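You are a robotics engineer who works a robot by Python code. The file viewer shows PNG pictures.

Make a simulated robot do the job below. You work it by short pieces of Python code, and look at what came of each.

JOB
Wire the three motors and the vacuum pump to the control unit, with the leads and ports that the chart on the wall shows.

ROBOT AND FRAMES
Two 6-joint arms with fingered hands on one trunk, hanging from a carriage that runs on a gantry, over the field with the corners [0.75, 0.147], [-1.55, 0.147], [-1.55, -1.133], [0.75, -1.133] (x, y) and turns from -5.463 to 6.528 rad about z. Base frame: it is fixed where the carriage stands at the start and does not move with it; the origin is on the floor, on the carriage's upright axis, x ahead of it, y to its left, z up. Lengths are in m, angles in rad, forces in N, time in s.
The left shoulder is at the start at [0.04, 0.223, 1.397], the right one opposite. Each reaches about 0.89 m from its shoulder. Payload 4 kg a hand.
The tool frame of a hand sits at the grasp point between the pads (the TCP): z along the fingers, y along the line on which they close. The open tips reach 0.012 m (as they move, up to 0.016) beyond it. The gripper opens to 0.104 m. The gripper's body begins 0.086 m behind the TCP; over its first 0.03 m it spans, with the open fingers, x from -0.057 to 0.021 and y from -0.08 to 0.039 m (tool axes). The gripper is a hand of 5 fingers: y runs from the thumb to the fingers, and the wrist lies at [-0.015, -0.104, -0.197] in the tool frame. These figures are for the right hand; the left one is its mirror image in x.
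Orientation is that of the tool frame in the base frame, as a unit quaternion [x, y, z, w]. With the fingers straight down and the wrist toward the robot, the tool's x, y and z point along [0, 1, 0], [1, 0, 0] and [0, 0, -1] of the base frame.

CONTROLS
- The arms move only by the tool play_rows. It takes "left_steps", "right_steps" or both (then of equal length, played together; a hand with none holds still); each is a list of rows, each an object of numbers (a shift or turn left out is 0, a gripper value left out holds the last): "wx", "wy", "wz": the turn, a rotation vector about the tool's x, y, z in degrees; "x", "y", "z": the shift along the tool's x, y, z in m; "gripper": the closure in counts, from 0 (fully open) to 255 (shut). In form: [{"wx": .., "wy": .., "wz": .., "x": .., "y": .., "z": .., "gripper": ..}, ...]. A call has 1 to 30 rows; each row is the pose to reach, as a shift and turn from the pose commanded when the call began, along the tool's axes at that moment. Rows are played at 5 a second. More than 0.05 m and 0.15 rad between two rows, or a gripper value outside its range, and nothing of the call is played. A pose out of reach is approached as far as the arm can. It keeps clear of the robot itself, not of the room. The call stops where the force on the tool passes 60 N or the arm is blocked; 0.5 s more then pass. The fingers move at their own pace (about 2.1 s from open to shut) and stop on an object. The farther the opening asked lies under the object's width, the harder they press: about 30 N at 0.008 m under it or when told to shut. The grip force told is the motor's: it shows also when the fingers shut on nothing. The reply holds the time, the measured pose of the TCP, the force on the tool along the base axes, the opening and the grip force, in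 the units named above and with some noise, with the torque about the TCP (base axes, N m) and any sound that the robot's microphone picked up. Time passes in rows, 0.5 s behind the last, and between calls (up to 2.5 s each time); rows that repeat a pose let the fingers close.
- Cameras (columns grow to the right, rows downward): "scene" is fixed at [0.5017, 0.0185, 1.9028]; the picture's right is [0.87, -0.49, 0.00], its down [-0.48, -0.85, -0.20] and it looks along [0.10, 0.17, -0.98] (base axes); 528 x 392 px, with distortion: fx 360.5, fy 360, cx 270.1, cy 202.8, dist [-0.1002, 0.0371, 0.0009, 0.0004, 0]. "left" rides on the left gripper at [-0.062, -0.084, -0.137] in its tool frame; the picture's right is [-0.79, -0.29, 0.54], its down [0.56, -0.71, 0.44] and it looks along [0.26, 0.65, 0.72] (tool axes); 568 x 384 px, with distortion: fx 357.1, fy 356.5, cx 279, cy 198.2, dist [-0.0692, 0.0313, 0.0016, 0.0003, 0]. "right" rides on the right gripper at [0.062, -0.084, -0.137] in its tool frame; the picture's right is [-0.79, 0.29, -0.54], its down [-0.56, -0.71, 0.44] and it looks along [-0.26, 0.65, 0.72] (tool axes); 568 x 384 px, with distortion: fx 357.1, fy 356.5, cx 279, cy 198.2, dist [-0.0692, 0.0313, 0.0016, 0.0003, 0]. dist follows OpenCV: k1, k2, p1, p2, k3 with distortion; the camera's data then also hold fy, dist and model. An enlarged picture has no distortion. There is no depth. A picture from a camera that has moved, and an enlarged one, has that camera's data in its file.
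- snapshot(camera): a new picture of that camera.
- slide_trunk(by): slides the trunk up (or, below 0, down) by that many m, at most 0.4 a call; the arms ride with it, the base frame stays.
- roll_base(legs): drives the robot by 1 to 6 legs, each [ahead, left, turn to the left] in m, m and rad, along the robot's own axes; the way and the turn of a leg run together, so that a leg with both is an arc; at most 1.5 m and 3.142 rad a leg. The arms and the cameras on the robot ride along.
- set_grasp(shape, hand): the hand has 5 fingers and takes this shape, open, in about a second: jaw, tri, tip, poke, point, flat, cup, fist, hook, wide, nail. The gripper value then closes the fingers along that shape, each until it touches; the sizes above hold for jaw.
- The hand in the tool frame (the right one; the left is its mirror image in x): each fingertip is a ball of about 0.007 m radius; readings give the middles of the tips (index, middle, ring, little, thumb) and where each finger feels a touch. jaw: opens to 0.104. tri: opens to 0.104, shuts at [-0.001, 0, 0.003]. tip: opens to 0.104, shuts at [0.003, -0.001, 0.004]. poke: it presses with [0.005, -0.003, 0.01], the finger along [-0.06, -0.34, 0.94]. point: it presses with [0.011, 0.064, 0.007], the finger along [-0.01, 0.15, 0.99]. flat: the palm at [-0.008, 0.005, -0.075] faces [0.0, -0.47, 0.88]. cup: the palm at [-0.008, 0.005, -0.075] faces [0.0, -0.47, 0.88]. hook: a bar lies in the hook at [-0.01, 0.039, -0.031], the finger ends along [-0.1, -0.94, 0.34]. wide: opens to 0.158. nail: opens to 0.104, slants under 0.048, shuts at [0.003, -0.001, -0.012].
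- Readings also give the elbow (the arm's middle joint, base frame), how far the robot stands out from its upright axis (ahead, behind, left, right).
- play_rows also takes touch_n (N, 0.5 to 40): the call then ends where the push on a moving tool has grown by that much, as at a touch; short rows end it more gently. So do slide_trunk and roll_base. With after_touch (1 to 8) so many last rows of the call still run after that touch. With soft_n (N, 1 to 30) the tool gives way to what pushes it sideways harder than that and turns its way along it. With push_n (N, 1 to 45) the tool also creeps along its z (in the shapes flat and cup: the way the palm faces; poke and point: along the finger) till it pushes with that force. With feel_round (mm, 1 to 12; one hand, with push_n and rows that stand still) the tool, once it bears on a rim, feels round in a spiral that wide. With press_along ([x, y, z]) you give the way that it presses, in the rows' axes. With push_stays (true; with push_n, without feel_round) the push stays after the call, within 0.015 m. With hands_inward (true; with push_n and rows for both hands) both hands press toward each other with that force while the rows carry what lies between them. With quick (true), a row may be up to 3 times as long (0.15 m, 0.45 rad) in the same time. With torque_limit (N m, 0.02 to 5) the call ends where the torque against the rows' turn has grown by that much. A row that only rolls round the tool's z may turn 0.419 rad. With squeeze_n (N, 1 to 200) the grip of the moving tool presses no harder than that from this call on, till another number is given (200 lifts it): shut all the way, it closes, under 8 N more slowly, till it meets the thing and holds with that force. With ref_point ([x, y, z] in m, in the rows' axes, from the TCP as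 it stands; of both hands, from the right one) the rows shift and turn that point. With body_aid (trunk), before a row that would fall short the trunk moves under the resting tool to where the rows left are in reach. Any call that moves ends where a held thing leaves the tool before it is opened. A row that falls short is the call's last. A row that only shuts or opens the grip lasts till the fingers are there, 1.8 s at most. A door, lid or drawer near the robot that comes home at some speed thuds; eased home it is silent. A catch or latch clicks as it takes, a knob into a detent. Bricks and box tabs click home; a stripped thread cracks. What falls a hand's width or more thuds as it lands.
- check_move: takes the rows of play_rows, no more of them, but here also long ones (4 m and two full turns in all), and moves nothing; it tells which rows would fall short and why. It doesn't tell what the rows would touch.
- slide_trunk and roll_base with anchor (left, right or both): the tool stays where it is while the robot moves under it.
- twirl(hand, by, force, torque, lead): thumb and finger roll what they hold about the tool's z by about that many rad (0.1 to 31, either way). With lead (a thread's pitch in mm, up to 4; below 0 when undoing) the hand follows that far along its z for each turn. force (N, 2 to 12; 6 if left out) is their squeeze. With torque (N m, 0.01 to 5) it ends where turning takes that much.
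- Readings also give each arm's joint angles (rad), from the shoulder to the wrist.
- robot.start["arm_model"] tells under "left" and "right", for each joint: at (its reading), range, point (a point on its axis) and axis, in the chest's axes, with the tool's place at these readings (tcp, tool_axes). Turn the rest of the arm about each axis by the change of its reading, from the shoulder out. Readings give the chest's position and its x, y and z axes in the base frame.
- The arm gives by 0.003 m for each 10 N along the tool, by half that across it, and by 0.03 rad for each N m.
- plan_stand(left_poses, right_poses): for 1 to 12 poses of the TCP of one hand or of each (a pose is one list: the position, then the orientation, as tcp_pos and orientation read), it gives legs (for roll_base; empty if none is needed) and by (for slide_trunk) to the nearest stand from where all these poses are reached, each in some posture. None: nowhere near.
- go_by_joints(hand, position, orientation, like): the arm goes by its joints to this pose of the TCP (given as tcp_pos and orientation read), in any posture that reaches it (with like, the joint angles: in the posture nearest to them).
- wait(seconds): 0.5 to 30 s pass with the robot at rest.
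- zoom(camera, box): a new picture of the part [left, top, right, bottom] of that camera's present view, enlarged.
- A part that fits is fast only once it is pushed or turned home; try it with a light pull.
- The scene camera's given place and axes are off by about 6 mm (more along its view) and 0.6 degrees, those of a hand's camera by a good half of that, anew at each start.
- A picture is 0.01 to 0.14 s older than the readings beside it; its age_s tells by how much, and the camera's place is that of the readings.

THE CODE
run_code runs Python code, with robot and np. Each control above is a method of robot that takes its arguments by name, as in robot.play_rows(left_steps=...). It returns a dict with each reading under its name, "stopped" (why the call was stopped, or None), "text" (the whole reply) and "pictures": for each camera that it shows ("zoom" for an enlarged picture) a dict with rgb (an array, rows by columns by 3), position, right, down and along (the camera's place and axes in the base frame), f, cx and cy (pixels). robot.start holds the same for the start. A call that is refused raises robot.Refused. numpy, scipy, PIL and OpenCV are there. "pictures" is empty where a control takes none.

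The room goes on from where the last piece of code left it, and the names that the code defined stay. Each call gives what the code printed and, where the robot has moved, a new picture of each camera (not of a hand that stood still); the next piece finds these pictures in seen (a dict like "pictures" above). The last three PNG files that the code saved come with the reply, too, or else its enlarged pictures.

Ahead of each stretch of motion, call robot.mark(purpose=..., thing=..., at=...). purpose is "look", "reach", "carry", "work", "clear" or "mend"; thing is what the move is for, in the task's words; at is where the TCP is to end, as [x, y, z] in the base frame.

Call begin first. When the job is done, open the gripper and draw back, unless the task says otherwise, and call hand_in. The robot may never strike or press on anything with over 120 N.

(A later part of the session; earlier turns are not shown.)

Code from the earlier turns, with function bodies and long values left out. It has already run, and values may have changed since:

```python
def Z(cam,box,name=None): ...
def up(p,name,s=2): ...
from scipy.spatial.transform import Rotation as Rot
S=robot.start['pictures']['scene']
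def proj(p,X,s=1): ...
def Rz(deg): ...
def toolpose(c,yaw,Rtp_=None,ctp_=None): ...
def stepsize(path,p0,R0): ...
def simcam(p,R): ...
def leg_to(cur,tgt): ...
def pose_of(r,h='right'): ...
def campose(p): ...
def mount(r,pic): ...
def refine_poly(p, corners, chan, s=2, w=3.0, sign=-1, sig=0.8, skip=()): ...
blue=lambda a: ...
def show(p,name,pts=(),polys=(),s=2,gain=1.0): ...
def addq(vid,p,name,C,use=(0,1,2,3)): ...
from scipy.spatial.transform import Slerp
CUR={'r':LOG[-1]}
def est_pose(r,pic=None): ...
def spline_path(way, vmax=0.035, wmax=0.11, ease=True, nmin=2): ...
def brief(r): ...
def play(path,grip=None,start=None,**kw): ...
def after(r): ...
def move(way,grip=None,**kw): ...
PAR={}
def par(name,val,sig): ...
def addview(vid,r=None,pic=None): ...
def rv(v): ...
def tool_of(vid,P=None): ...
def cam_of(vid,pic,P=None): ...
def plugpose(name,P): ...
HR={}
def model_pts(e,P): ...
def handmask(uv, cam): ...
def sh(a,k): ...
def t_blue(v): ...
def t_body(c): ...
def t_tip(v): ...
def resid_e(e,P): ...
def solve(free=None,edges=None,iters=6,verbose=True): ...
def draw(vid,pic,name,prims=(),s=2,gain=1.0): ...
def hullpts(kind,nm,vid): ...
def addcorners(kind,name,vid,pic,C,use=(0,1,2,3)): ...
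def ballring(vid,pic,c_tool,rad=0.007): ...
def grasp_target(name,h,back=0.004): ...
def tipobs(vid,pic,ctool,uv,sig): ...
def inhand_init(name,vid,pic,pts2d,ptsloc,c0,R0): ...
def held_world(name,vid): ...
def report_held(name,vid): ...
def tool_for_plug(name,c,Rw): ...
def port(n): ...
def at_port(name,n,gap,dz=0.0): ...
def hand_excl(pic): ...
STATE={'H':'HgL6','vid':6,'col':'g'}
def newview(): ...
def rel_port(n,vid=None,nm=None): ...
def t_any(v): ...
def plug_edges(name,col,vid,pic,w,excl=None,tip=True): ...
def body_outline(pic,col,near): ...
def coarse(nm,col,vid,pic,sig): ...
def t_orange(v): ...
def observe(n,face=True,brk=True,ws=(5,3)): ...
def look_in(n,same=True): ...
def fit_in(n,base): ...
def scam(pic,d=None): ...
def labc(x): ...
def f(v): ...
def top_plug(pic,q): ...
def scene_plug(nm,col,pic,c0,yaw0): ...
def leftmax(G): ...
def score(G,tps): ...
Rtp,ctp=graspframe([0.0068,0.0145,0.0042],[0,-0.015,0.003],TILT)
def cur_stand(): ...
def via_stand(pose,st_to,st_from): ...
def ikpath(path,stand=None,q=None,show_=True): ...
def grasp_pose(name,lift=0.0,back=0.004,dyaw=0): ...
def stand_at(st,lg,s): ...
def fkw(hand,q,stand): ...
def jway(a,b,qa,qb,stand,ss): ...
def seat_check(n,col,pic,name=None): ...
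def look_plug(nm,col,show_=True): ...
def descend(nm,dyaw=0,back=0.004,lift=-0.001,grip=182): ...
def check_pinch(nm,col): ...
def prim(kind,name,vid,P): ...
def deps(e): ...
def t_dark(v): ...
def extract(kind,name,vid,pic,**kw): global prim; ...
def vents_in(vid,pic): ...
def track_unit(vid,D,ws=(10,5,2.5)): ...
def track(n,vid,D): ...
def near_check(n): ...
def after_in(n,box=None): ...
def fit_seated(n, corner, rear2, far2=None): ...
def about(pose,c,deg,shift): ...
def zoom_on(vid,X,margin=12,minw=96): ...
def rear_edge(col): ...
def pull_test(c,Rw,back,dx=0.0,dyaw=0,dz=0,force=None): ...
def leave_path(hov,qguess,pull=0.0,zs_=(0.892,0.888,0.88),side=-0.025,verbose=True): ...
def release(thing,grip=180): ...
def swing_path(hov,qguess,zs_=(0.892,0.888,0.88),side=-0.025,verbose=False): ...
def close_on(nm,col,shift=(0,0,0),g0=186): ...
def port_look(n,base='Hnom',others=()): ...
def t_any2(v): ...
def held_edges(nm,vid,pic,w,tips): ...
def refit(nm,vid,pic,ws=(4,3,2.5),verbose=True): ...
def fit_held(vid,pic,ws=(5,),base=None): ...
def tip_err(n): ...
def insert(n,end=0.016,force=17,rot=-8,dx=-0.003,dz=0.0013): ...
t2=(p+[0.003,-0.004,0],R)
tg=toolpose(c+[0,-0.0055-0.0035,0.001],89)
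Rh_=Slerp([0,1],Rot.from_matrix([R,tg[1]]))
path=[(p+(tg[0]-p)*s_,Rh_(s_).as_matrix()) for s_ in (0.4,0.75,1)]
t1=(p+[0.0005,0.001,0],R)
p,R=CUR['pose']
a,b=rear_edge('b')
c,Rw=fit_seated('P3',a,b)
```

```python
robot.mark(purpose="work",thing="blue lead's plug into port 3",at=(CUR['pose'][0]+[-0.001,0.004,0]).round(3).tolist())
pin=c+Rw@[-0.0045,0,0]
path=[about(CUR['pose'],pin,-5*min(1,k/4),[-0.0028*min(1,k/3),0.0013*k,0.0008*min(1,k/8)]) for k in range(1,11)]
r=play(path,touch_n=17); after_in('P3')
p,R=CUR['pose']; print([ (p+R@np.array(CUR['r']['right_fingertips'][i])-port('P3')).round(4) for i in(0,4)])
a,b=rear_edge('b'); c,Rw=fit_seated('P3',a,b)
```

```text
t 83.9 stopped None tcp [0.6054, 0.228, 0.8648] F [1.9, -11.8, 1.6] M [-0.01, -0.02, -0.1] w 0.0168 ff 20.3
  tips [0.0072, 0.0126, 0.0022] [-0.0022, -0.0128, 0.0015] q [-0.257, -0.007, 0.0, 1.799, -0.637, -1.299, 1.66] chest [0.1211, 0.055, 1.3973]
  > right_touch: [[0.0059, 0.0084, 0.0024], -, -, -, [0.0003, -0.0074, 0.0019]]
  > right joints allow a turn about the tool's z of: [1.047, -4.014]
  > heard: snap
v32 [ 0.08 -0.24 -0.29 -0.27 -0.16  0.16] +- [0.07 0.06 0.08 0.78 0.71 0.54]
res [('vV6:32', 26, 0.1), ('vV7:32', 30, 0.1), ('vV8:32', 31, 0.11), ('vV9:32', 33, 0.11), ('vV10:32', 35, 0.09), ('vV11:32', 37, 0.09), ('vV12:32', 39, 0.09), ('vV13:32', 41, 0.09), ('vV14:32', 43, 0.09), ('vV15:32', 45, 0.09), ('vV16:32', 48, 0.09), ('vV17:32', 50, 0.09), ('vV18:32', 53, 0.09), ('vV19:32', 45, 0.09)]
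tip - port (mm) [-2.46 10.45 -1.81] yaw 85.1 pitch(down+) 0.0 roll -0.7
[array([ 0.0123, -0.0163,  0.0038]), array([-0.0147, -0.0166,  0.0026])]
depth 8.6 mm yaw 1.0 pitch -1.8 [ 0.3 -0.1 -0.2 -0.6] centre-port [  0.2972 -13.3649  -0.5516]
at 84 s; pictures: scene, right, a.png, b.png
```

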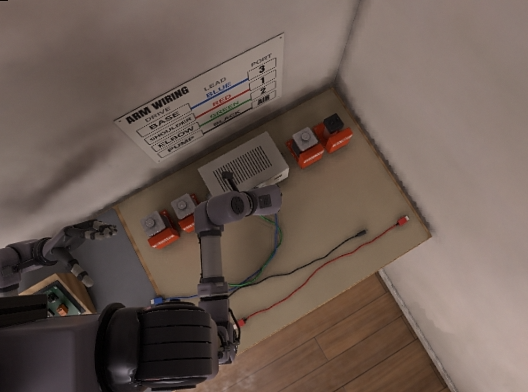

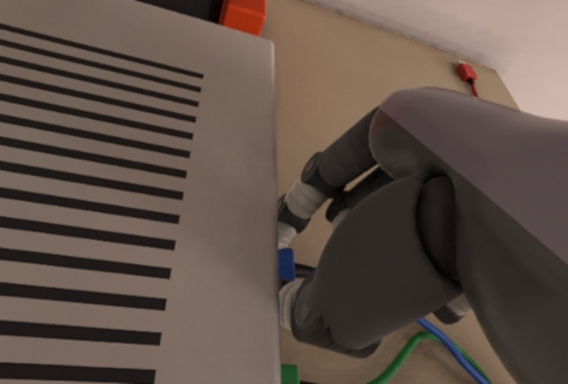

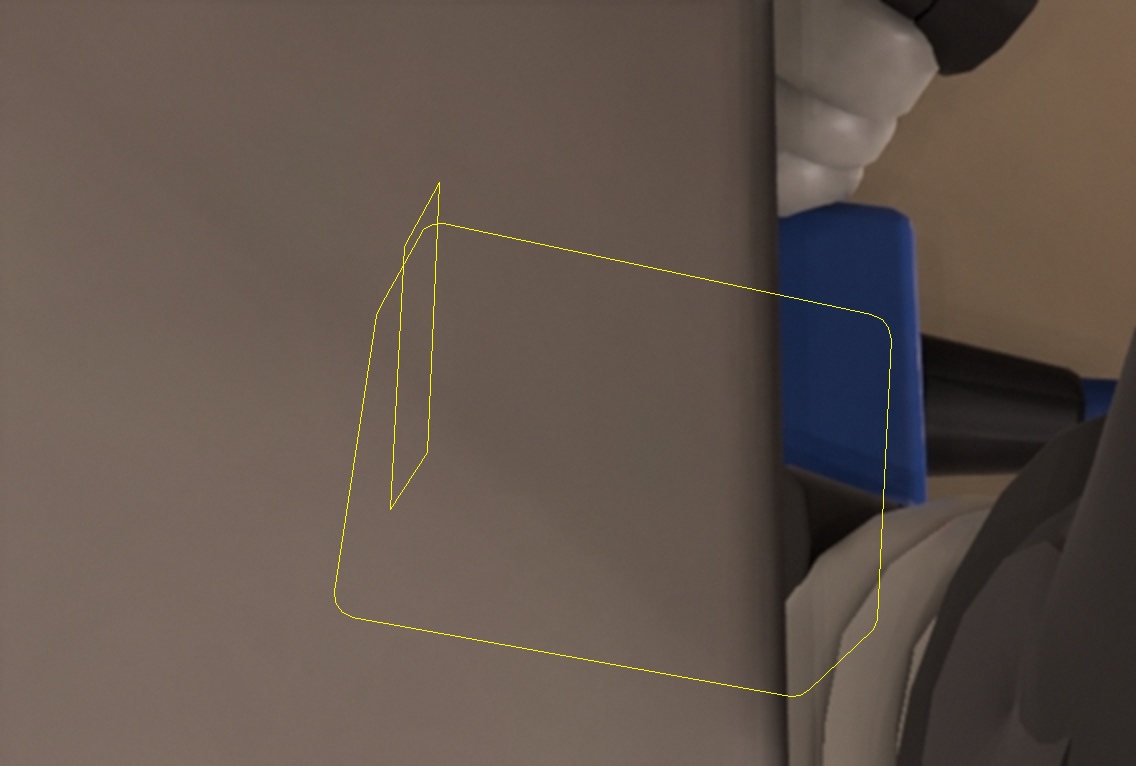

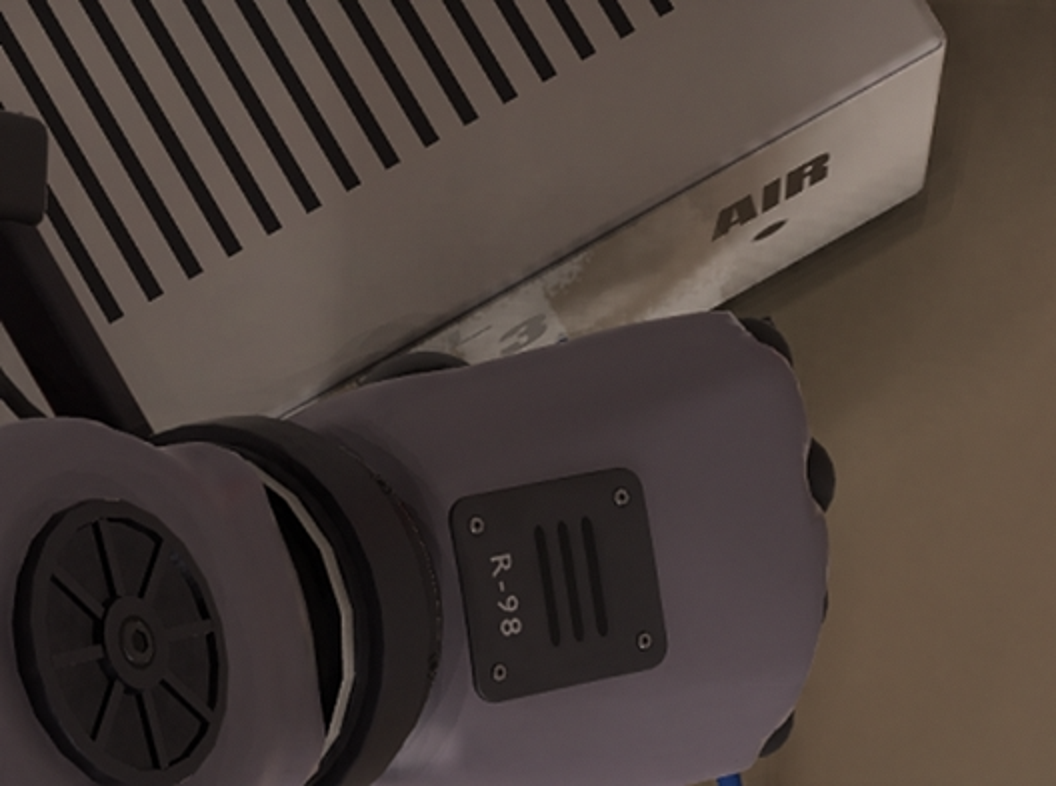

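```python
r=pull_test(c,Rw,0.0105,dx=0.001,dyaw=4,dz=-0.0003); after_in('P3'); a,b=rear_edge('b'); c,Rw=fit_seated('P3',a,b)
zs=Z('scene',[125,275,191,324]); up(zs,'c.png'); scene_plug('TbL','b',zs,[0.163,0.119],152)
G=np.array([[x,y,np.radians(h),1.397] for x in np.arange(-0.3,0.1,0.03) for y in np.arange(-0.35,0.06,0.03) for h in (65,72,80,88,96)])
G=G[leftmax(G)<0.41]
tp=[grasp_pose('TbL',0),grasp_pose('TbL',0.05),at_port('Hnom','BA',0.05),at_port('Hnom','BA',-0.009),toolpose([0.23,0.02,0.83],175),toolpose([0.23,0.02,0.88],175),at_port('Hnom','AIR',0.05),at_port('Hnom','AIR',-0.012)]
S_,Q_=score(G,tp)
for lab,s_ in (('b',S_[:4].min(0)),('b+kL',S_[:6].min(0)),('k',S_[4:].min(0)),('all',S_.min(0))):
    for i in np.argsort(-s_)[:3]: print(lab,G[i,:2],round(np.degrees(G[i,2])),S_[:,i].round(2))
```

```text
t 85.5 stopped None tcp [0.6048, 0.2248, 0.867] F [0.1, 1.9, -1.4] M [-0.02, 0.01, 0.05] w 0.0161 ff 20.1
  tips [0.0075, 0.0121, 0.003] [0.0011, -0.0128, 0.0018] q [-0.295, 0.019, 0.0, 1.831, -0.604, -1.246, 1.618] chest [0.1197, 0.0546, 1.3966]
  > right_touch: [[0.006, 0.0082, 0.0027], -, -, -, [0.002, -0.0094, 0.0023]]
  > right joints allow a turn about the tool's z of: [1.222, -4.014]
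v33 [ 0.47 -0.24 -1.53 -0.58  0.16  0.87] +- [0.07 0.05 0.08 0.78 0.72 0.51]
res [('vV6:33', 25, 0.1), ('vV7:33', 27, 0.1), ('vV8:33', 29, 0.1), ('vV9:33', 31, 0.09), ('vV10:33', 34, 0.09), ('vV11:33', 35, 0.1), ('vV12:33', 39, 0.1), ('vV13:33', 41, 0.1), ('vV14:33', 43, 0.1), ('vV15:33', 46, 0.1), ('vV16:33', 49, 0.1), ('vV17:33', 47, 0.1), ('vV18:33', 35, 0.1), ('vV19:33', 23, 0.09)]
tip - port (mm) [-3.94  7.43 -1.12] yaw 89.1 pitch(down+) -0.5 roll -1.0
depth 8.7 mm yaw 0.8 pitch -1.5 [ 0.3 -0.1 -0.1 -0.5] centre-port [  0.2604 -13.32    -0.4687]
TbL [0.1731 0.1125] 158.1 0.77
b [-0.24 -0.26] 88 [ 0.6   0.59  0.62  0.58  0.31  0.17 -1.   -1.  ]
b [-0.27 -0.2 ] 80 [ 0.59  0.57  0.65  0.59  0.3   0.2  -1.   -1.  ]
b [-0.21 -0.26] 88 [ 0.61  0.55  0.59  0.59  0.38  0.25 -1.   -1.  ]
b+kL [-0.12 -0.35] 96 [ 0.54  0.57  0.52  0.51  0.57  0.49 -1.   -1.  ]
b+kL [-0.18 -0.32] 88 [ 0.58  0.61  0.53  0.48  0.52  0.51 -1.   -1.  ]
b+kL [-0.15 -0.29] 88 [ 0.5   0.52  0.47  0.46  0.56  0.46 -1.   -1.  ]
k [-0.   -0.29] 96 [0.14 0.08 0.25 0.28 0.39 0.32 0.46 0.31]
k [-0.03 -0.26] 96 [0.21 0.17 0.31 0.34 0.43 0.29 0.45 0.32]
k [-0.   -0.26] 96 [0.11 0.04 0.23 0.27 0.38 0.28 0.49 0.4 ]
all [-0.06 -0.23] 96 [0.3  0.27 0.38 0.4  0.32 0.24 0.42 0.32]
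all [-0.09 -0.2 ] 88 [0.3  0.27 0.33 0.33 0.35 0.28 0.4  0.22]
all [-0.06 -0.26] 96 [0.32 0.3  0.39 0.4  0.4  0.32 0.39 0.2 ]
at 86 s; pictures: scene, right, a.png, b.png, c.png
```

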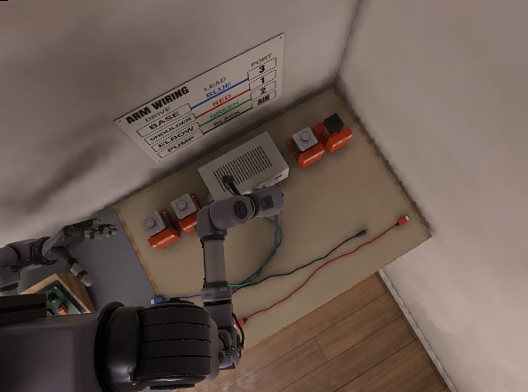

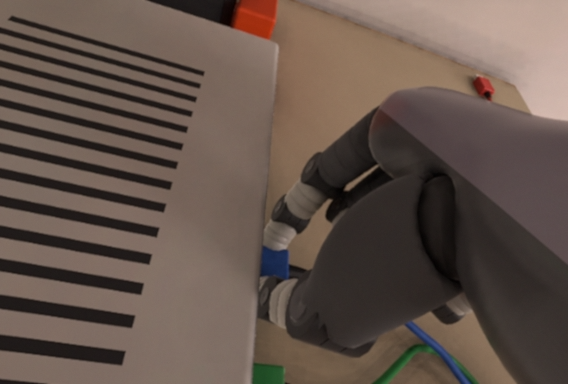

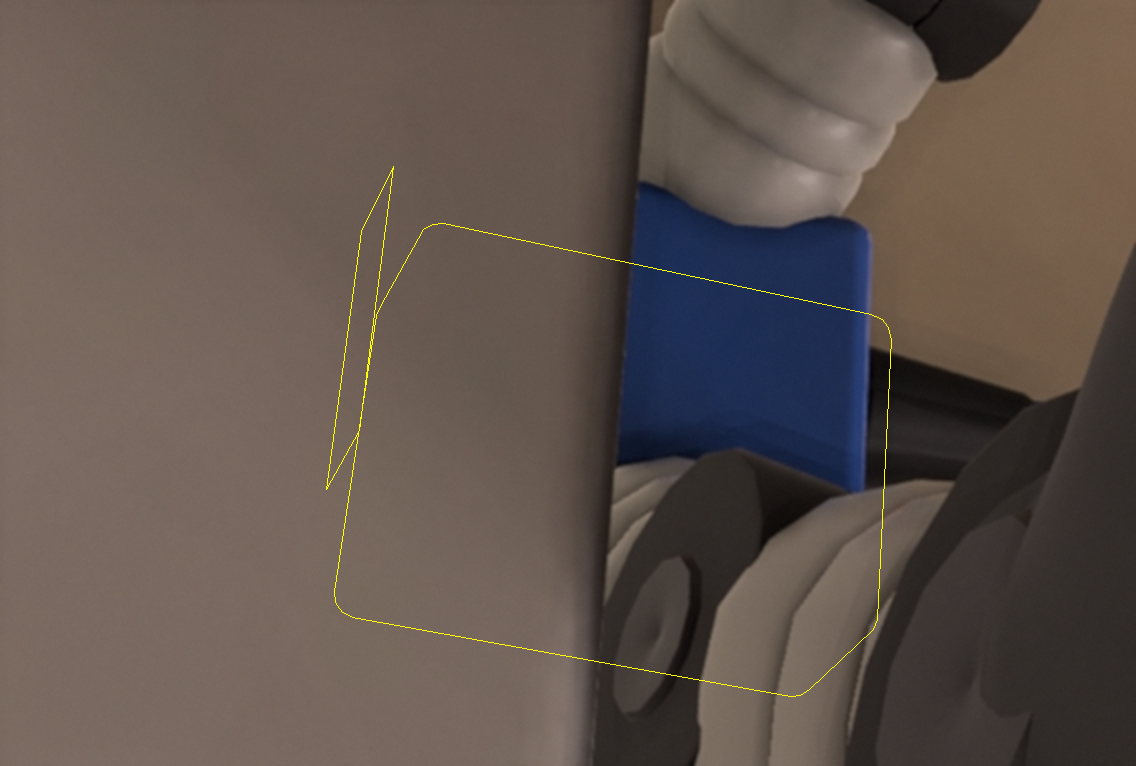

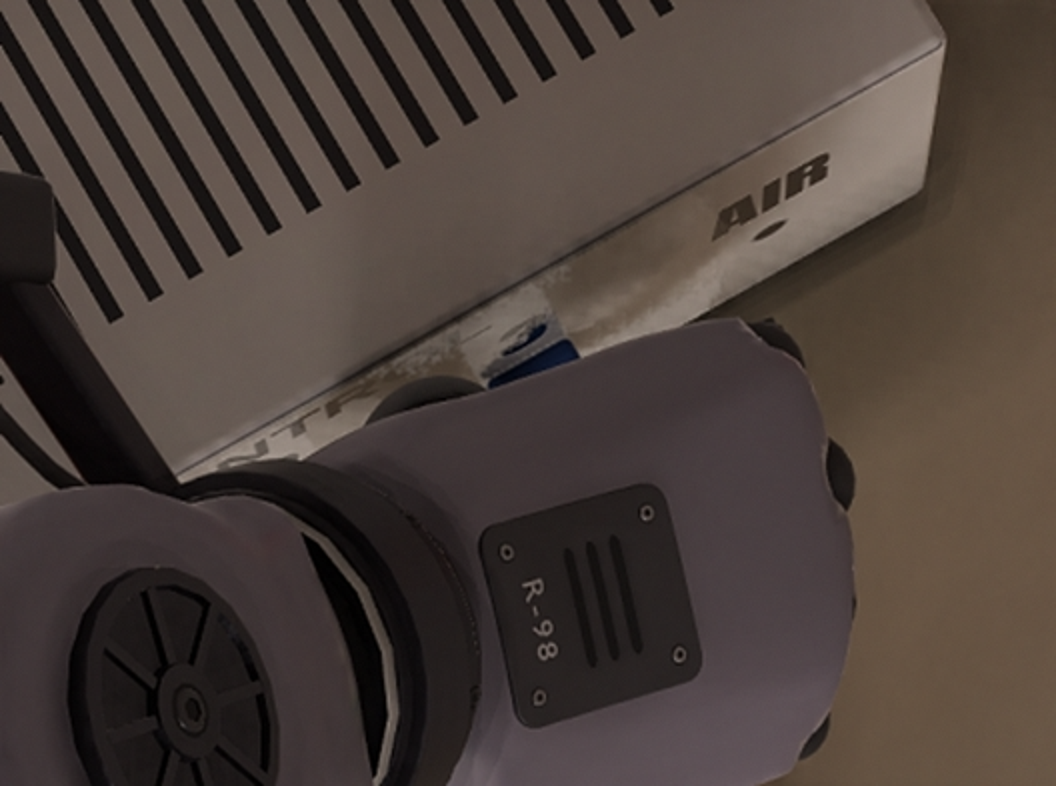

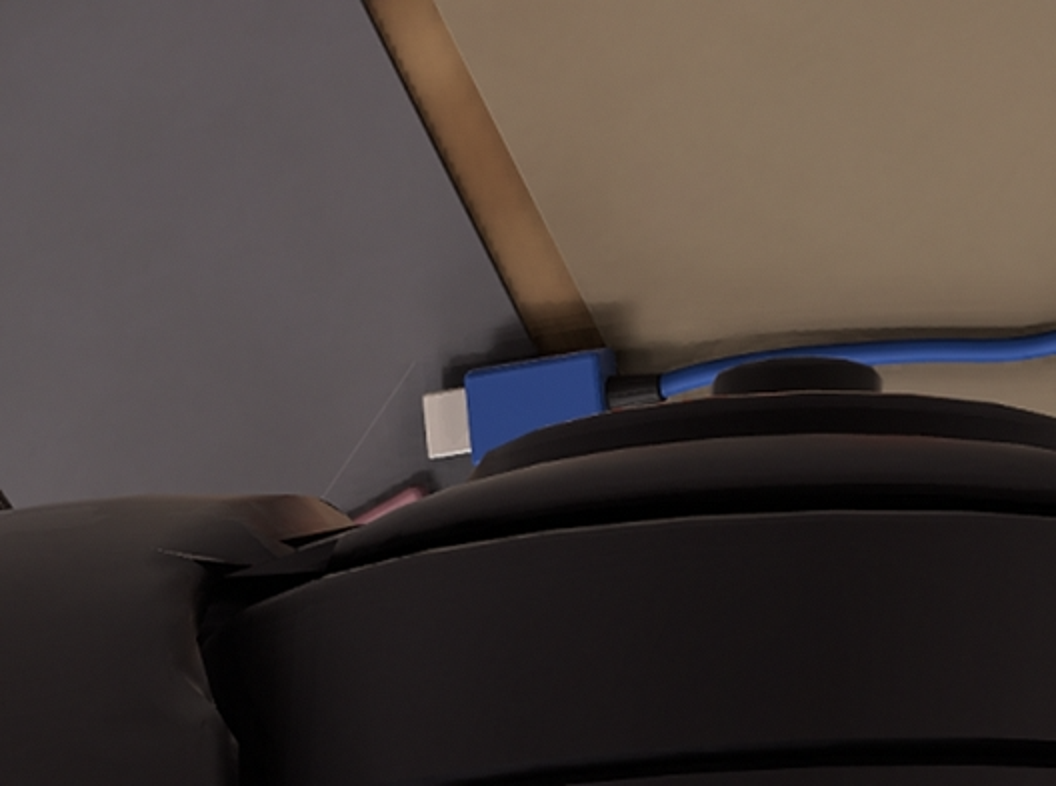

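```python
stA2=(-0.07,-0.22,np.radians(93),1.397); st=cur_stand(); lg=leg_to(st,stA2)
p,R=CUR['pose']
back=(np.array([0.59,0.175,0.90]),Rz(12)@R)
for s_ in np.linspace(0,1,6): print(via_stand(back,st,stand_at(st,lg,s_))[0],leftmax(np.array([stand_at(st,lg,s_)])))
hovL=grasp_pose('TbL',0.045)
print('hover seen from here',via_stand(hovL,stA2,st)[0])
path=[(p,R)]+spline_path([(p,R),(p+[0,-0.005,0.024],R,0.013),back],vmax=0.025); ikpath(path); print(len(path))
```

```text
[0.59  0.175 0.9  ] [0.4129]
[0.5279 0.173  0.9   ] [0.3579]
[0.4662 0.1649 0.9   ] [0.3107]
[0.4056 0.1509 0.9   ] [0.2561]
[0.3467 0.1311 0.9   ] [0.1948]
[0.29   0.1057 0.9   ] [0.1273]
hover seen from here [0.4946 0.2288 0.8778]
ik: min margin 0.42 min sv 0.112 max err 0.0002 end q [-0.52  0.14  0.    2.09 -0.45 -1.19  1.47]
6
at 86 s; pictures: none, as the robot has not moved
```

```python
robot.mark(purpose="clear",thing="blue lead's plug in port 3",at=back[0].round(3).tolist())
r=play(path,[192,192,192,186,183,183])
robot.mark(purpose="reach",thing="left plug of the blue lead",at=grasp_pose('TbL',0)[0].round(3).tolist())
r=robot.roll_base(legs=[leg_to(cur_stand(),stA2)]); after(r); print(cur_stand())
zs=Z('scene',[125,275,191,324]); scene_plug('TbL','b',zs,[0.173,0.1125],158)
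u,v=proj(scam(S),port('P3'))[0]; zs3=Z('scene',[int(u-40),int(v-18),int(u+26),int(v+31)]); seat_check('P3','b',zs3,'b.png')
up(zs,'c.png')
```

```text
t 87.8 stopped None tcp [0.588, 0.1737, 0.9005] F [0.1, 0.8, -1.5] M [-0.02, 0.04, 0.04] w 0.029 ff 0.1
  tips [0.0069, 0.0207, 0.0041] [-0.0001, -0.0229, 0.0032] q [-0.525, 0.133, 0.0, 2.093, -0.461, -1.183, 1.466] chest [0.1199, 0.0545, 1.3966]
  > right joints allow a turn about the tool's z of: [1.047, -1.745]
t 90.3 stopped None tcp [0.2896, 0.0993, 0.8997] F [-1.0, -0.5, -0.1] M [0.04, -0.02, 0.03] w 0.029 ff 0.0
  tips [0.0069, 0.0207, 0.0041] [-0.0001, -0.0229, 0.0032] q [-0.524, 0.133, 0.0, 2.091, -0.461, -1.183, 1.468] chest [-0.07, -0.2259, 1.3967]
(-0.07, -0.2259, np.float64(1.6220181299504093), 1.3967)
TbL [0.173  0.1123] 157.3 0.85
P3 dx -0.56 mm, gap to face -0.18 mm, yaw 0.2
at 90 s; pictures: scene, right, left, b.png, c.png
```

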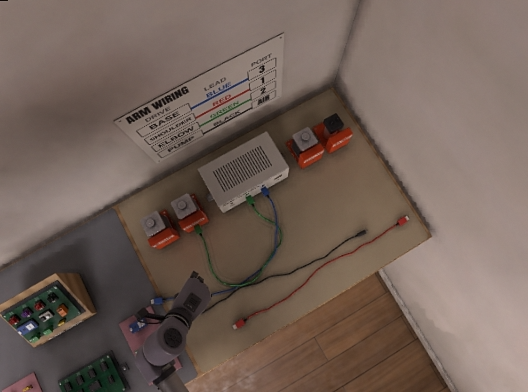

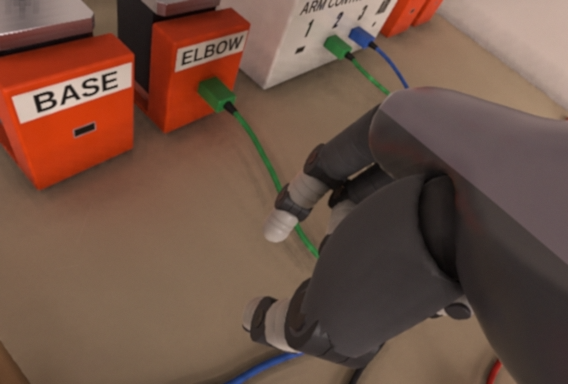

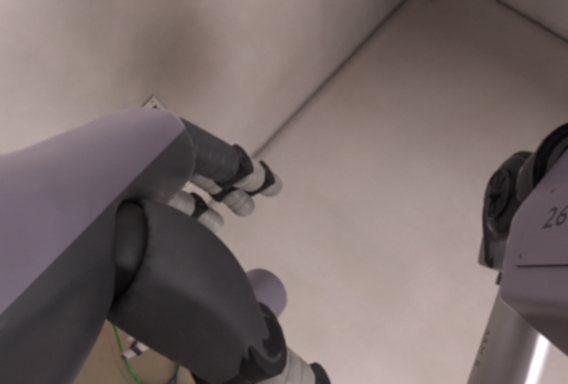

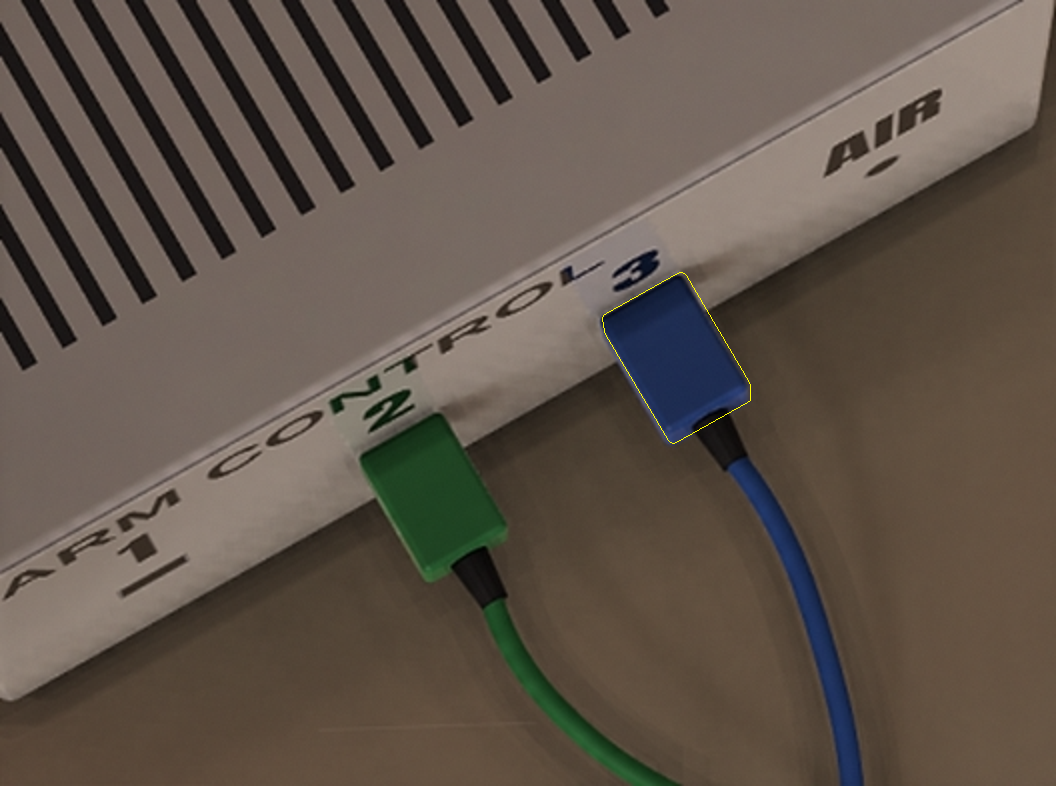

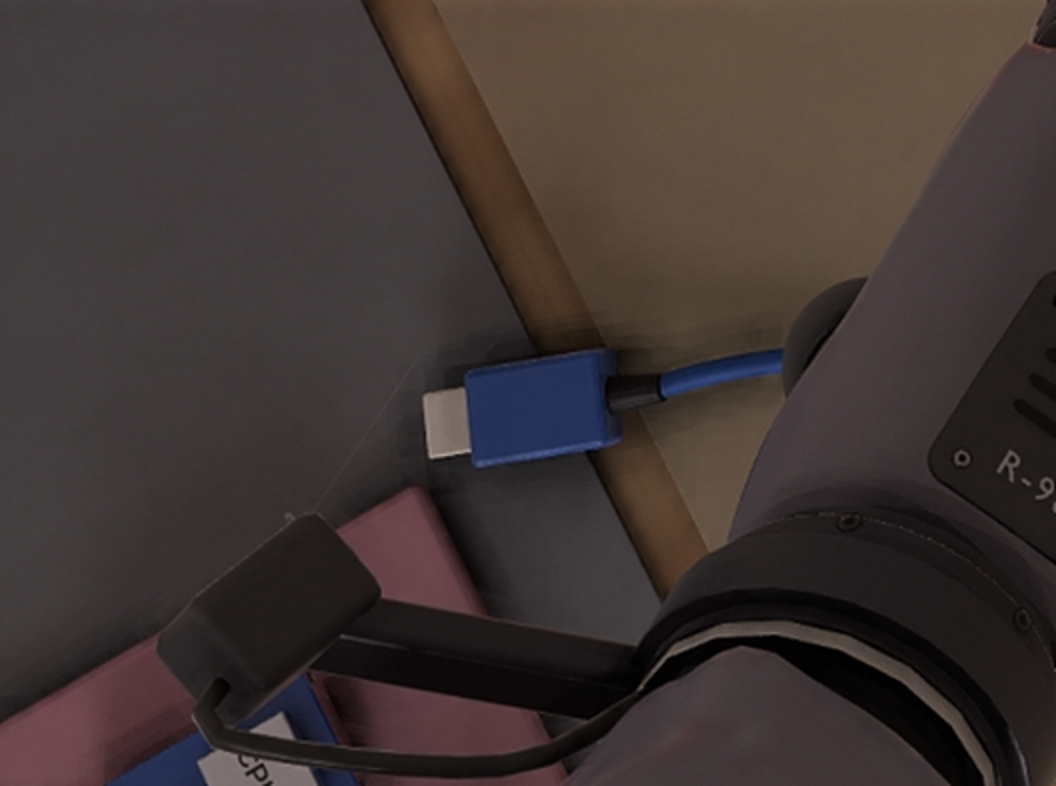

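```python
hov=grasp_pose('TbL',0.035)
p,R=CUR['pose']; Rm=Slerp([0,1],Rot.from_matrix([R,hov[1]]))(0.6).as_matrix()
path=spline_path([CUR['pose'],(0.35*p+0.65*hov[0]+[0,0,0.008],Rm),hov],vmax=0.028); ikpath(path)
r=play(path); look_plug('TbL','b')
```

```text
ik: min margin 0.27 min sv 0.113 max err 0.0000 end q [-0.52 -0.13  0.    2.05 -0.34 -0.89  0.79]
t 92.0 stopped None tcp [0.1798, 0.1073, 0.8675] F [0.3, -0.2, -0.4] M [0.01, -0.05, -0.02] w 0.029 ff 0.1
  tips [0.0069, 0.0207, 0.0041] [-0.0001, -0.0229, 0.0032] q [-0.524, -0.138, 0.0, 2.051, -0.353, -0.887, 0.792] chest [-0.0701, -0.2262, 1.3967]
  > right joints allow a turn about the tool's z of: [0.0, -2.967]
TbL [ 172.82  112.87 2780.21    4.98   -1.17    0.29] +- [ 0.04  0.06  3.63 12.71  8.7   0.13]
res [('bTbL:34', 78, 0.4), ('tTbL:34', 82, 0.23)]
yaw 159.29418879395902
at 92 s; pictures: scene, right, a.png
```

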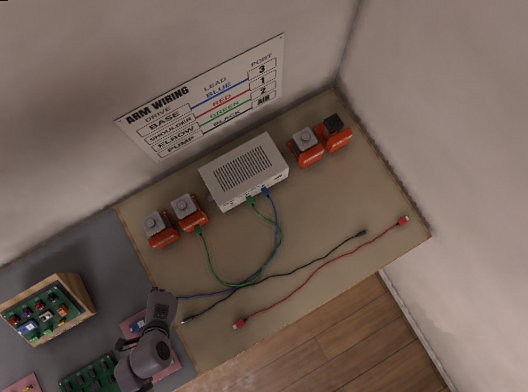

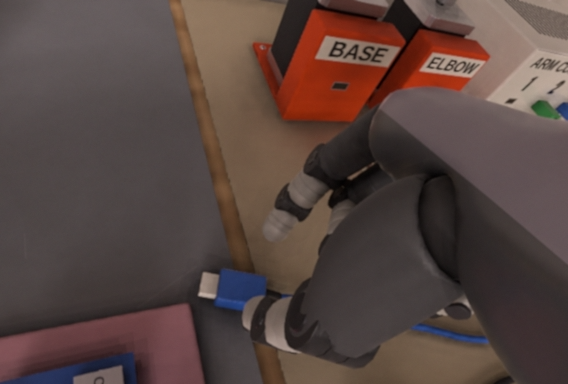

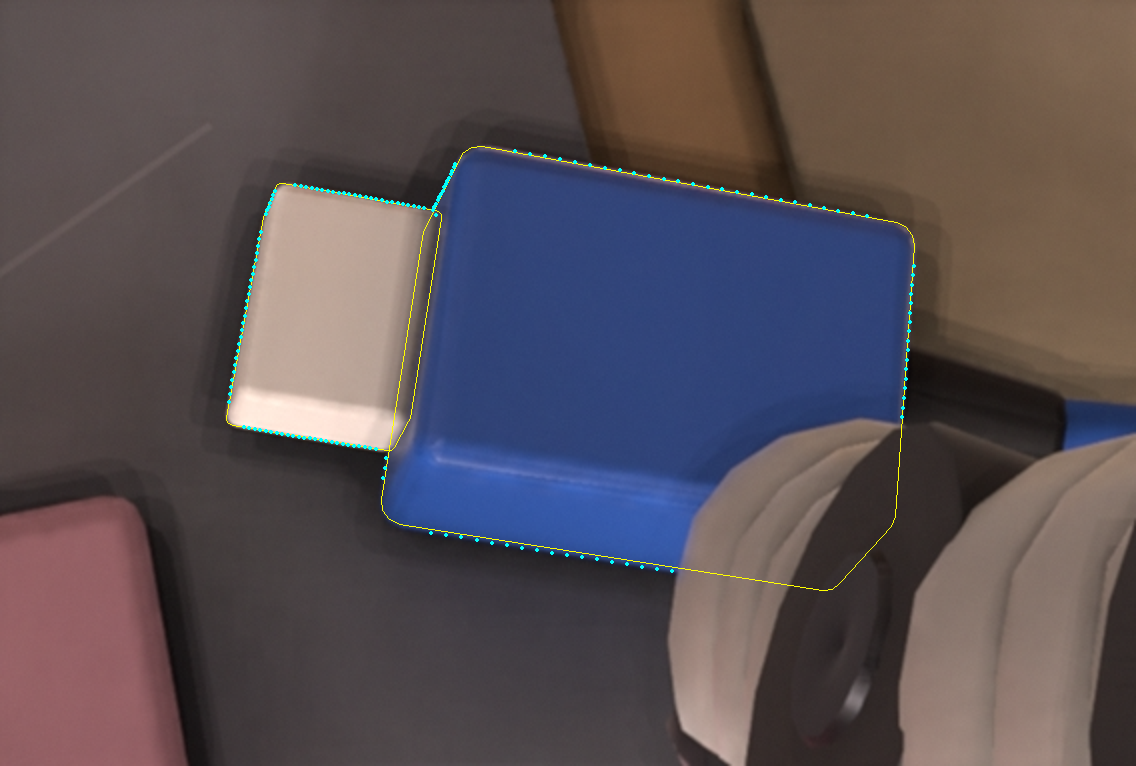

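```python
r=descend('TbL',lift=0.0,grip=184,back=0.0045)
mid,Rp=check_pinch('TbL','b')
```

```text
ik: min margin 0.29 min sv 0.110 max err 0.0001 end q [-0.5  -0.09  0.    1.93 -0.33 -0.79  0.81]
t 93.1 stopped None tcp [0.1801, 0.1109, 0.8325] F [0.5, 0.0, 1.8] M [-0.09, -0.02, 0.04] w 0.0289 ff 0.1
  tips [0.0069, 0.0207, 0.0041] [-0.0001, -0.0229, 0.0032] q [-0.503, -0.096, 0.0, 1.925, -0.319, -0.782, 0.805] chest [-0.07, -0.2262, 1.3967]
  > right_touch: [-, -, -, -, [-0.006, -0.0253, 0.0112]]
  > right joints allow a turn about the tool's z of: [0.349, -3.142]
plug moved by [ 0.4 -1. ] tips in plug frame [array([-0.0039, -0.0235,  0.0028]), array([-0.0012,  0.0206,  0.0029])] thumb corner above table -0.6 mm
at 93 s; pictures: scene, right, a.png
```

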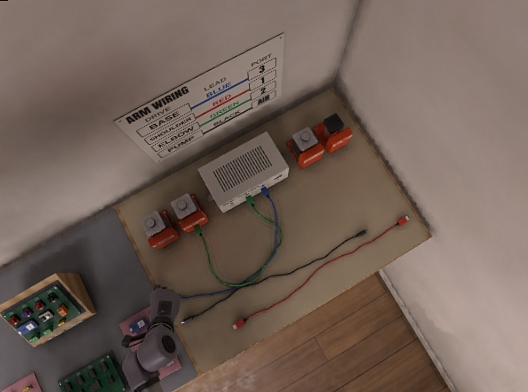

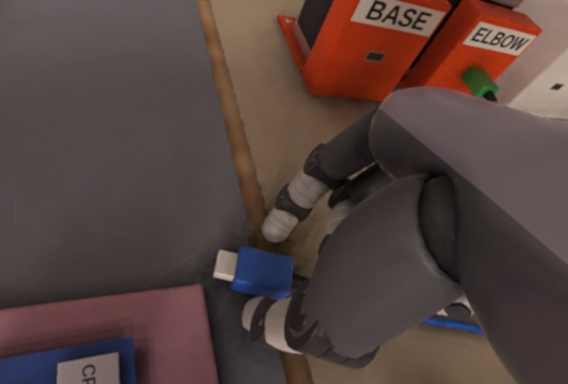

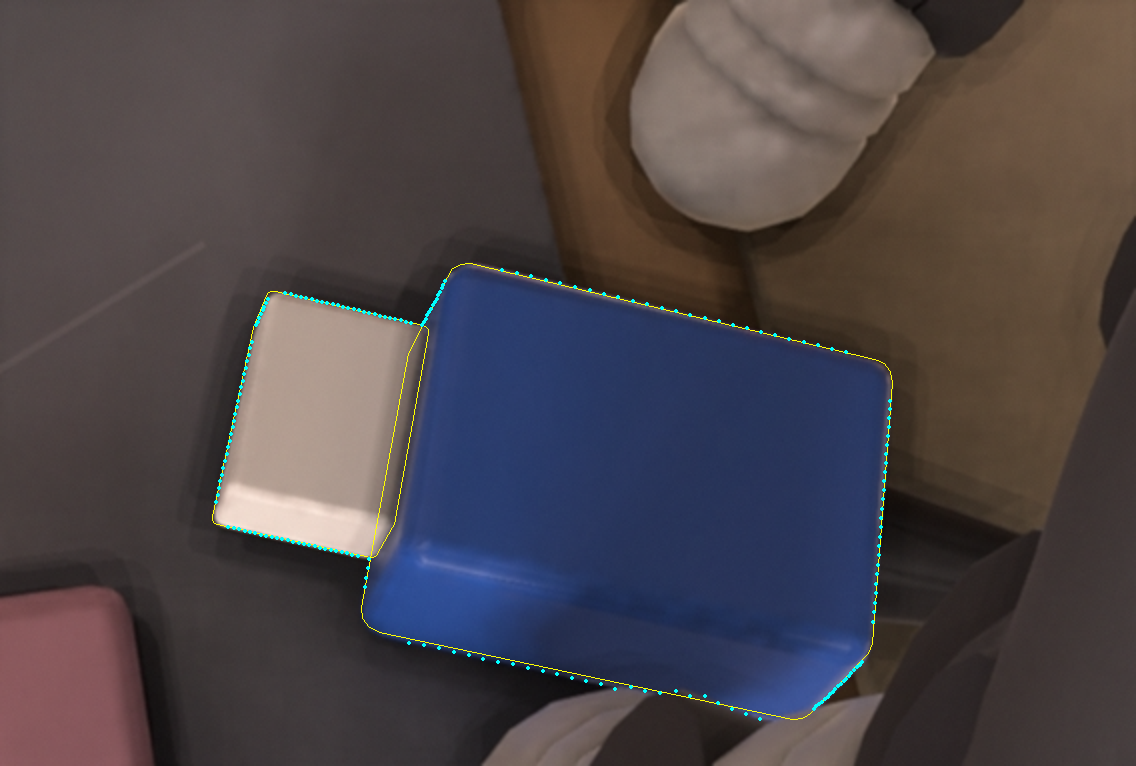

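```python
close_on('TbL','b',shift=Rp@[-0.0018,0.0011,0]+[0,0,0.0008],g0=195)
```

```text
t 94.4 stopped None tcp [0.1808, 0.1089, 0.8323] F [0.1, -1.0, -0.5] M [0.0, 0.0, -0.03] w 0.0174 ff 20.3
  tips [0.0076, 0.0117, 0.0027] [-0.0022, -0.0123, 0.0005] q [-0.51, -0.091, 0.0, 1.93, -0.318, -0.78, 0.808] chest [-0.0701, -0.2262, 1.3967]
  > right_mean force: [-0.03, 0.09, 0.25]
  > right_touch: [[0.0045, 0.0088, 0.0025], -, -, -, [-0.0006, -0.0092, 0.0018]]
  > right joints allow a turn about the tool's z of: [0.349, -3.142]
plug centre [0.1741 0.1104 0.8279] yaw,pitch(down+),roll [169.51  -0.96   0.57] tip [0.1525 0.1144 0.8283]
 tips in plug frame [array([-0.0042, -0.0127,  0.0043]), array([-0.0041,  0.0133,  0.0041])] touch [array([-0.0059, -0.0088,  0.0037]), array([-0.0036,  0.0097,  0.0032])]
at 94 s; pictures: scene, right, a.png
```

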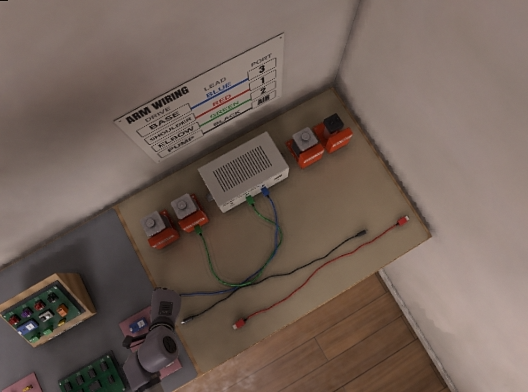

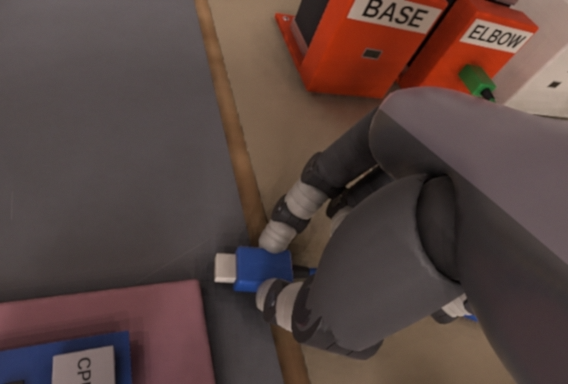

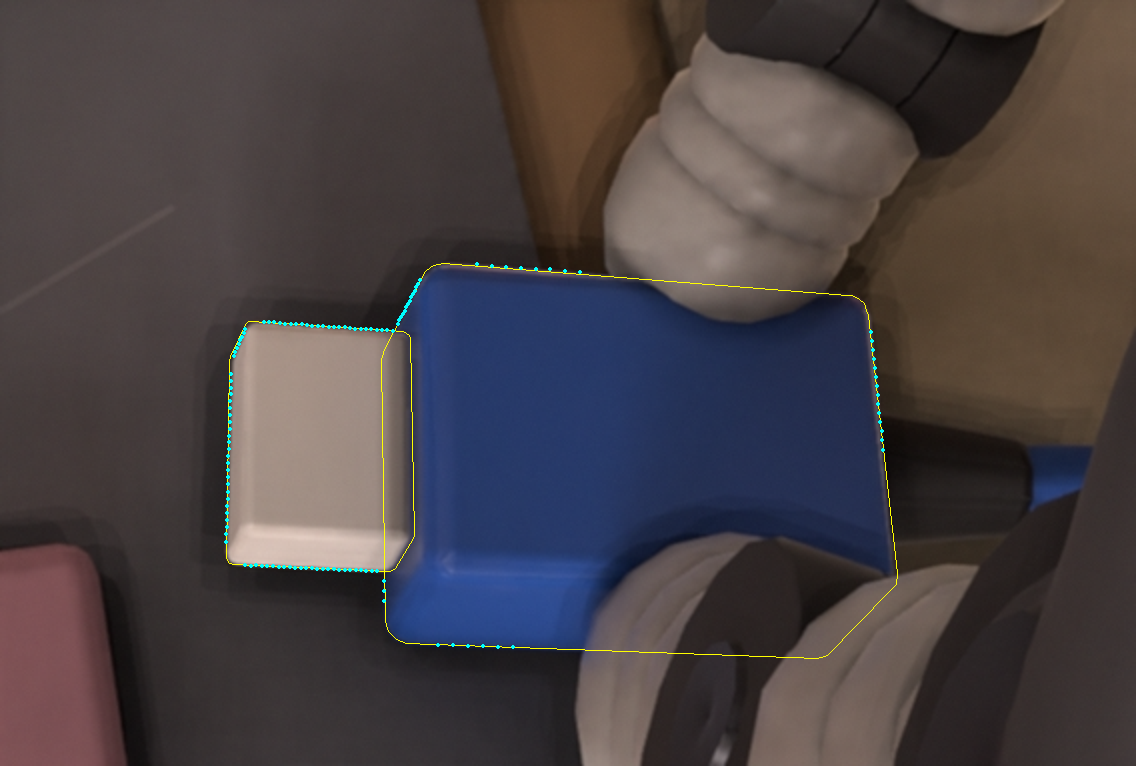

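```python
c_,R_=plugpose('Hb24',PAR); HR['Hnom']=Rtp; par('Hnom',np.r_[np.array([0.003,-0.001,0.002])+Rtp@[0.0045,0,-0.0035],0,0,0],1e-6)
p,R=CUR['pose']
way=[(p+[0.002,0.001,0.016],Rz(-3)@R,0.01),tool_for_plug('Hnom',[0.232,0.125,0.864],Rz(125)),at_port('Hnom','BA',0.05)]
path=spline_path([CUR['pose']]+way,wmax=0.125); print(len(path),stepsize(path,p,R)); ikpath(path)
robot.mark(purpose="carry",thing="blue lead's other plug to the BASE motor",at=at_port('Hnom','BA',-0.009)[0].round(3).tolist())
r=play(path); port_look('BA')
```

```text
13 (np.float64(0.0158), 0.1231)
ik: min margin 0.26 min sv 0.107 max err 0.0002 end q [-0.11 -0.05  0.    1.66 -0.72 -1.52  1.96]
t 97.5 stopped None tcp [0.281, 0.1679, 0.8625] F [-0.5, 0.6, 0.3] M [0.0, 0.0, -0.01] w 0.0178 ff 20.1
  tips [0.0076, 0.0117, 0.0027] [0.0015, -0.014, 0.0025] q [-0.112, -0.047, 0.0, 1.656, -0.714, -1.52, 1.963] chest [-0.0701, -0.2263, 1.3967]
  > right_touch: [[0.0053, 0.0077, 0.0026], -, -, -, [0.0011, -0.0092, 0.0017]]
  > right joints allow a turn about the tool's z of: [0.873, -4.363]
v37 [-0.06 -0.09  0.39 -0.17  0.46  1.05] +- [0.08 0.04 0.16 0.74 0.86 0.73]
res [('bHb37:37', 42, 0.28), ('tHb37:37', 83, 0.1), ('bBA:37', 74, 0.5), ('lBA:37', 88, 0.3), ('fBA:37', 99, 0.15)]
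plug centre [0.2816 0.1768 0.8578] yaw,pitch(down+),roll [90.34 -1.55 -2.25] tip [0.2815 0.1988 0.8584]
 tips in plug frame [array([-0.0037, -0.0127,  0.0044]), array([-0.0034,  0.0137,  0.0046])] touch [array([-0.0049, -0.0083,  0.0042]), array([-0.0051,  0.0092,  0.0051])]
tip - port (mm) [  0.74 -48.3   -2.37] yaw 90.3 pitch(down+) -1.6 roll -2.3
at 97 s; pictures: scene, right, a.png, b.png
```

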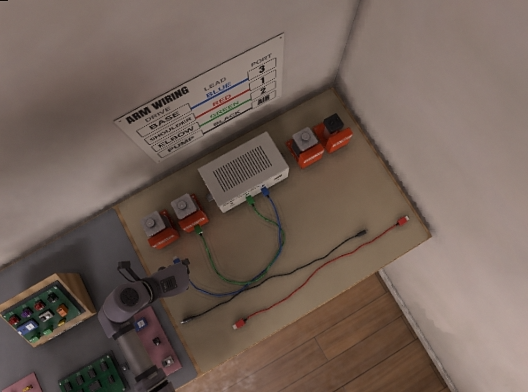

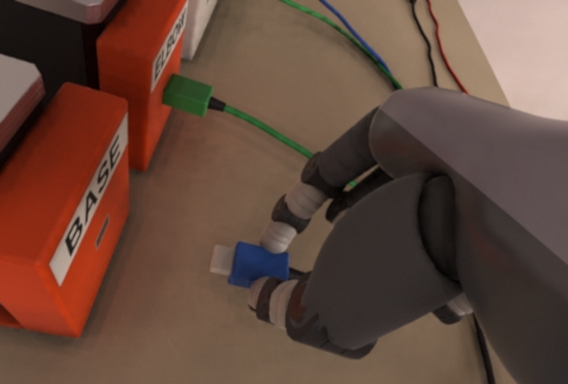

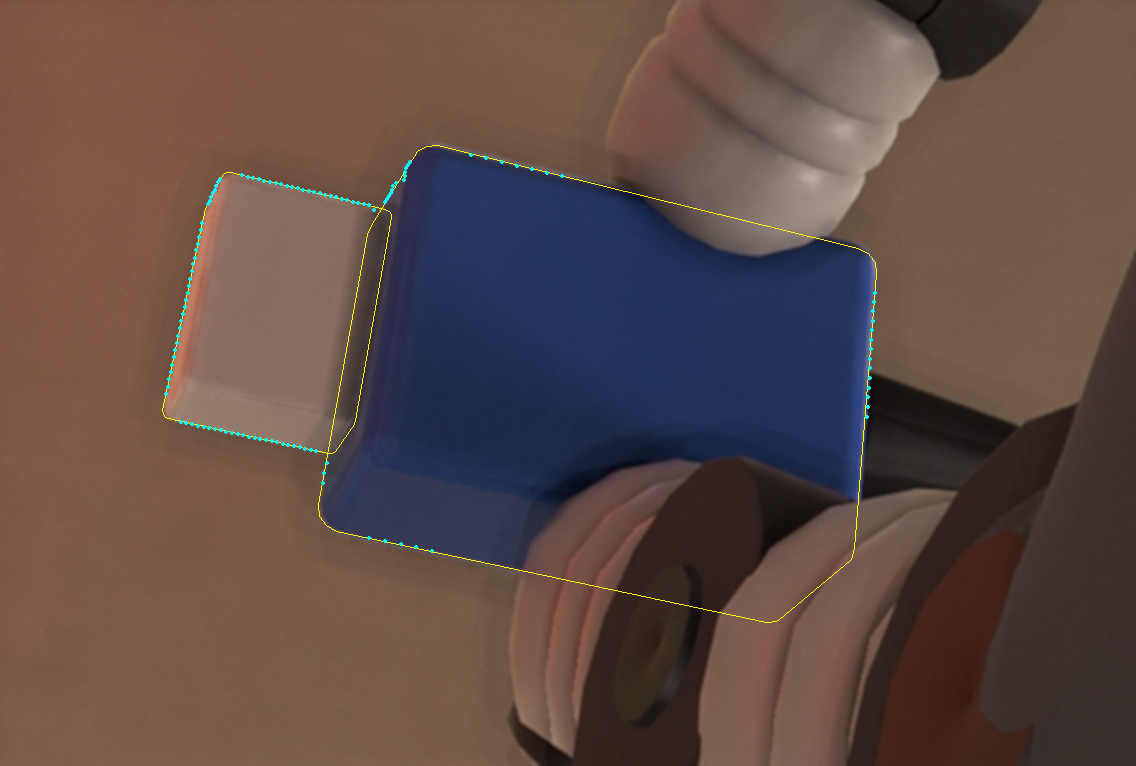

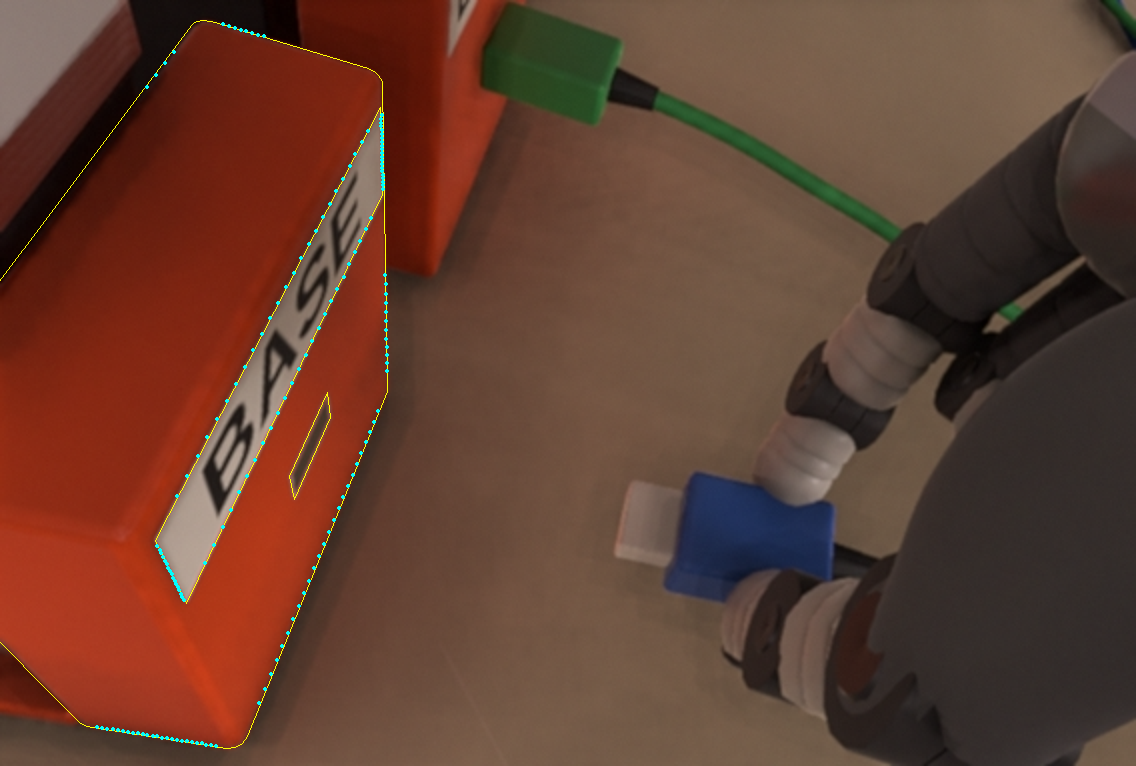

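```python
import inspect
r=move([at_port(STATE['H'],'BA',0.006)],vmax=0.012,wmax=0.03)
near_check('BA')
```

```text
t 98.9 stopped None tcp [0.2799, 0.2107, 0.8678] F [0.2, -0.4, -0.5] M [-0.03, -0.01, 0.01] w 0.0178 ff 19.6
  tips [0.0076, 0.0117, 0.0027] [-0.0018, -0.0144, 0.0021] q [0.024, -0.024, 0.0, 1.552, -0.651, -1.569, 1.941] chest [-0.0701, -0.2262, 1.3967]
  > right_touch: [[0.0051, 0.0076, 0.0032], -, -, -, [0.0011, -0.0096, 0.0018]]
  > right joints allow a turn about the tool's z of: [0.873, -4.363]
v38 [-0.22 -0.64  0.16  0.72  0.24 -0.44] +- [0.11 0.06 0.48 0.9  0.98 0.94]
res [('bBA:38', 77, 0.28)]
with the former hold:
tip - port (mm) [-0.37 -6.76  1.77] yaw 89.9 pitch(down+) -0.3 roll 0.0
at 99 s; pictures: scene, right, b.png, a.png
```

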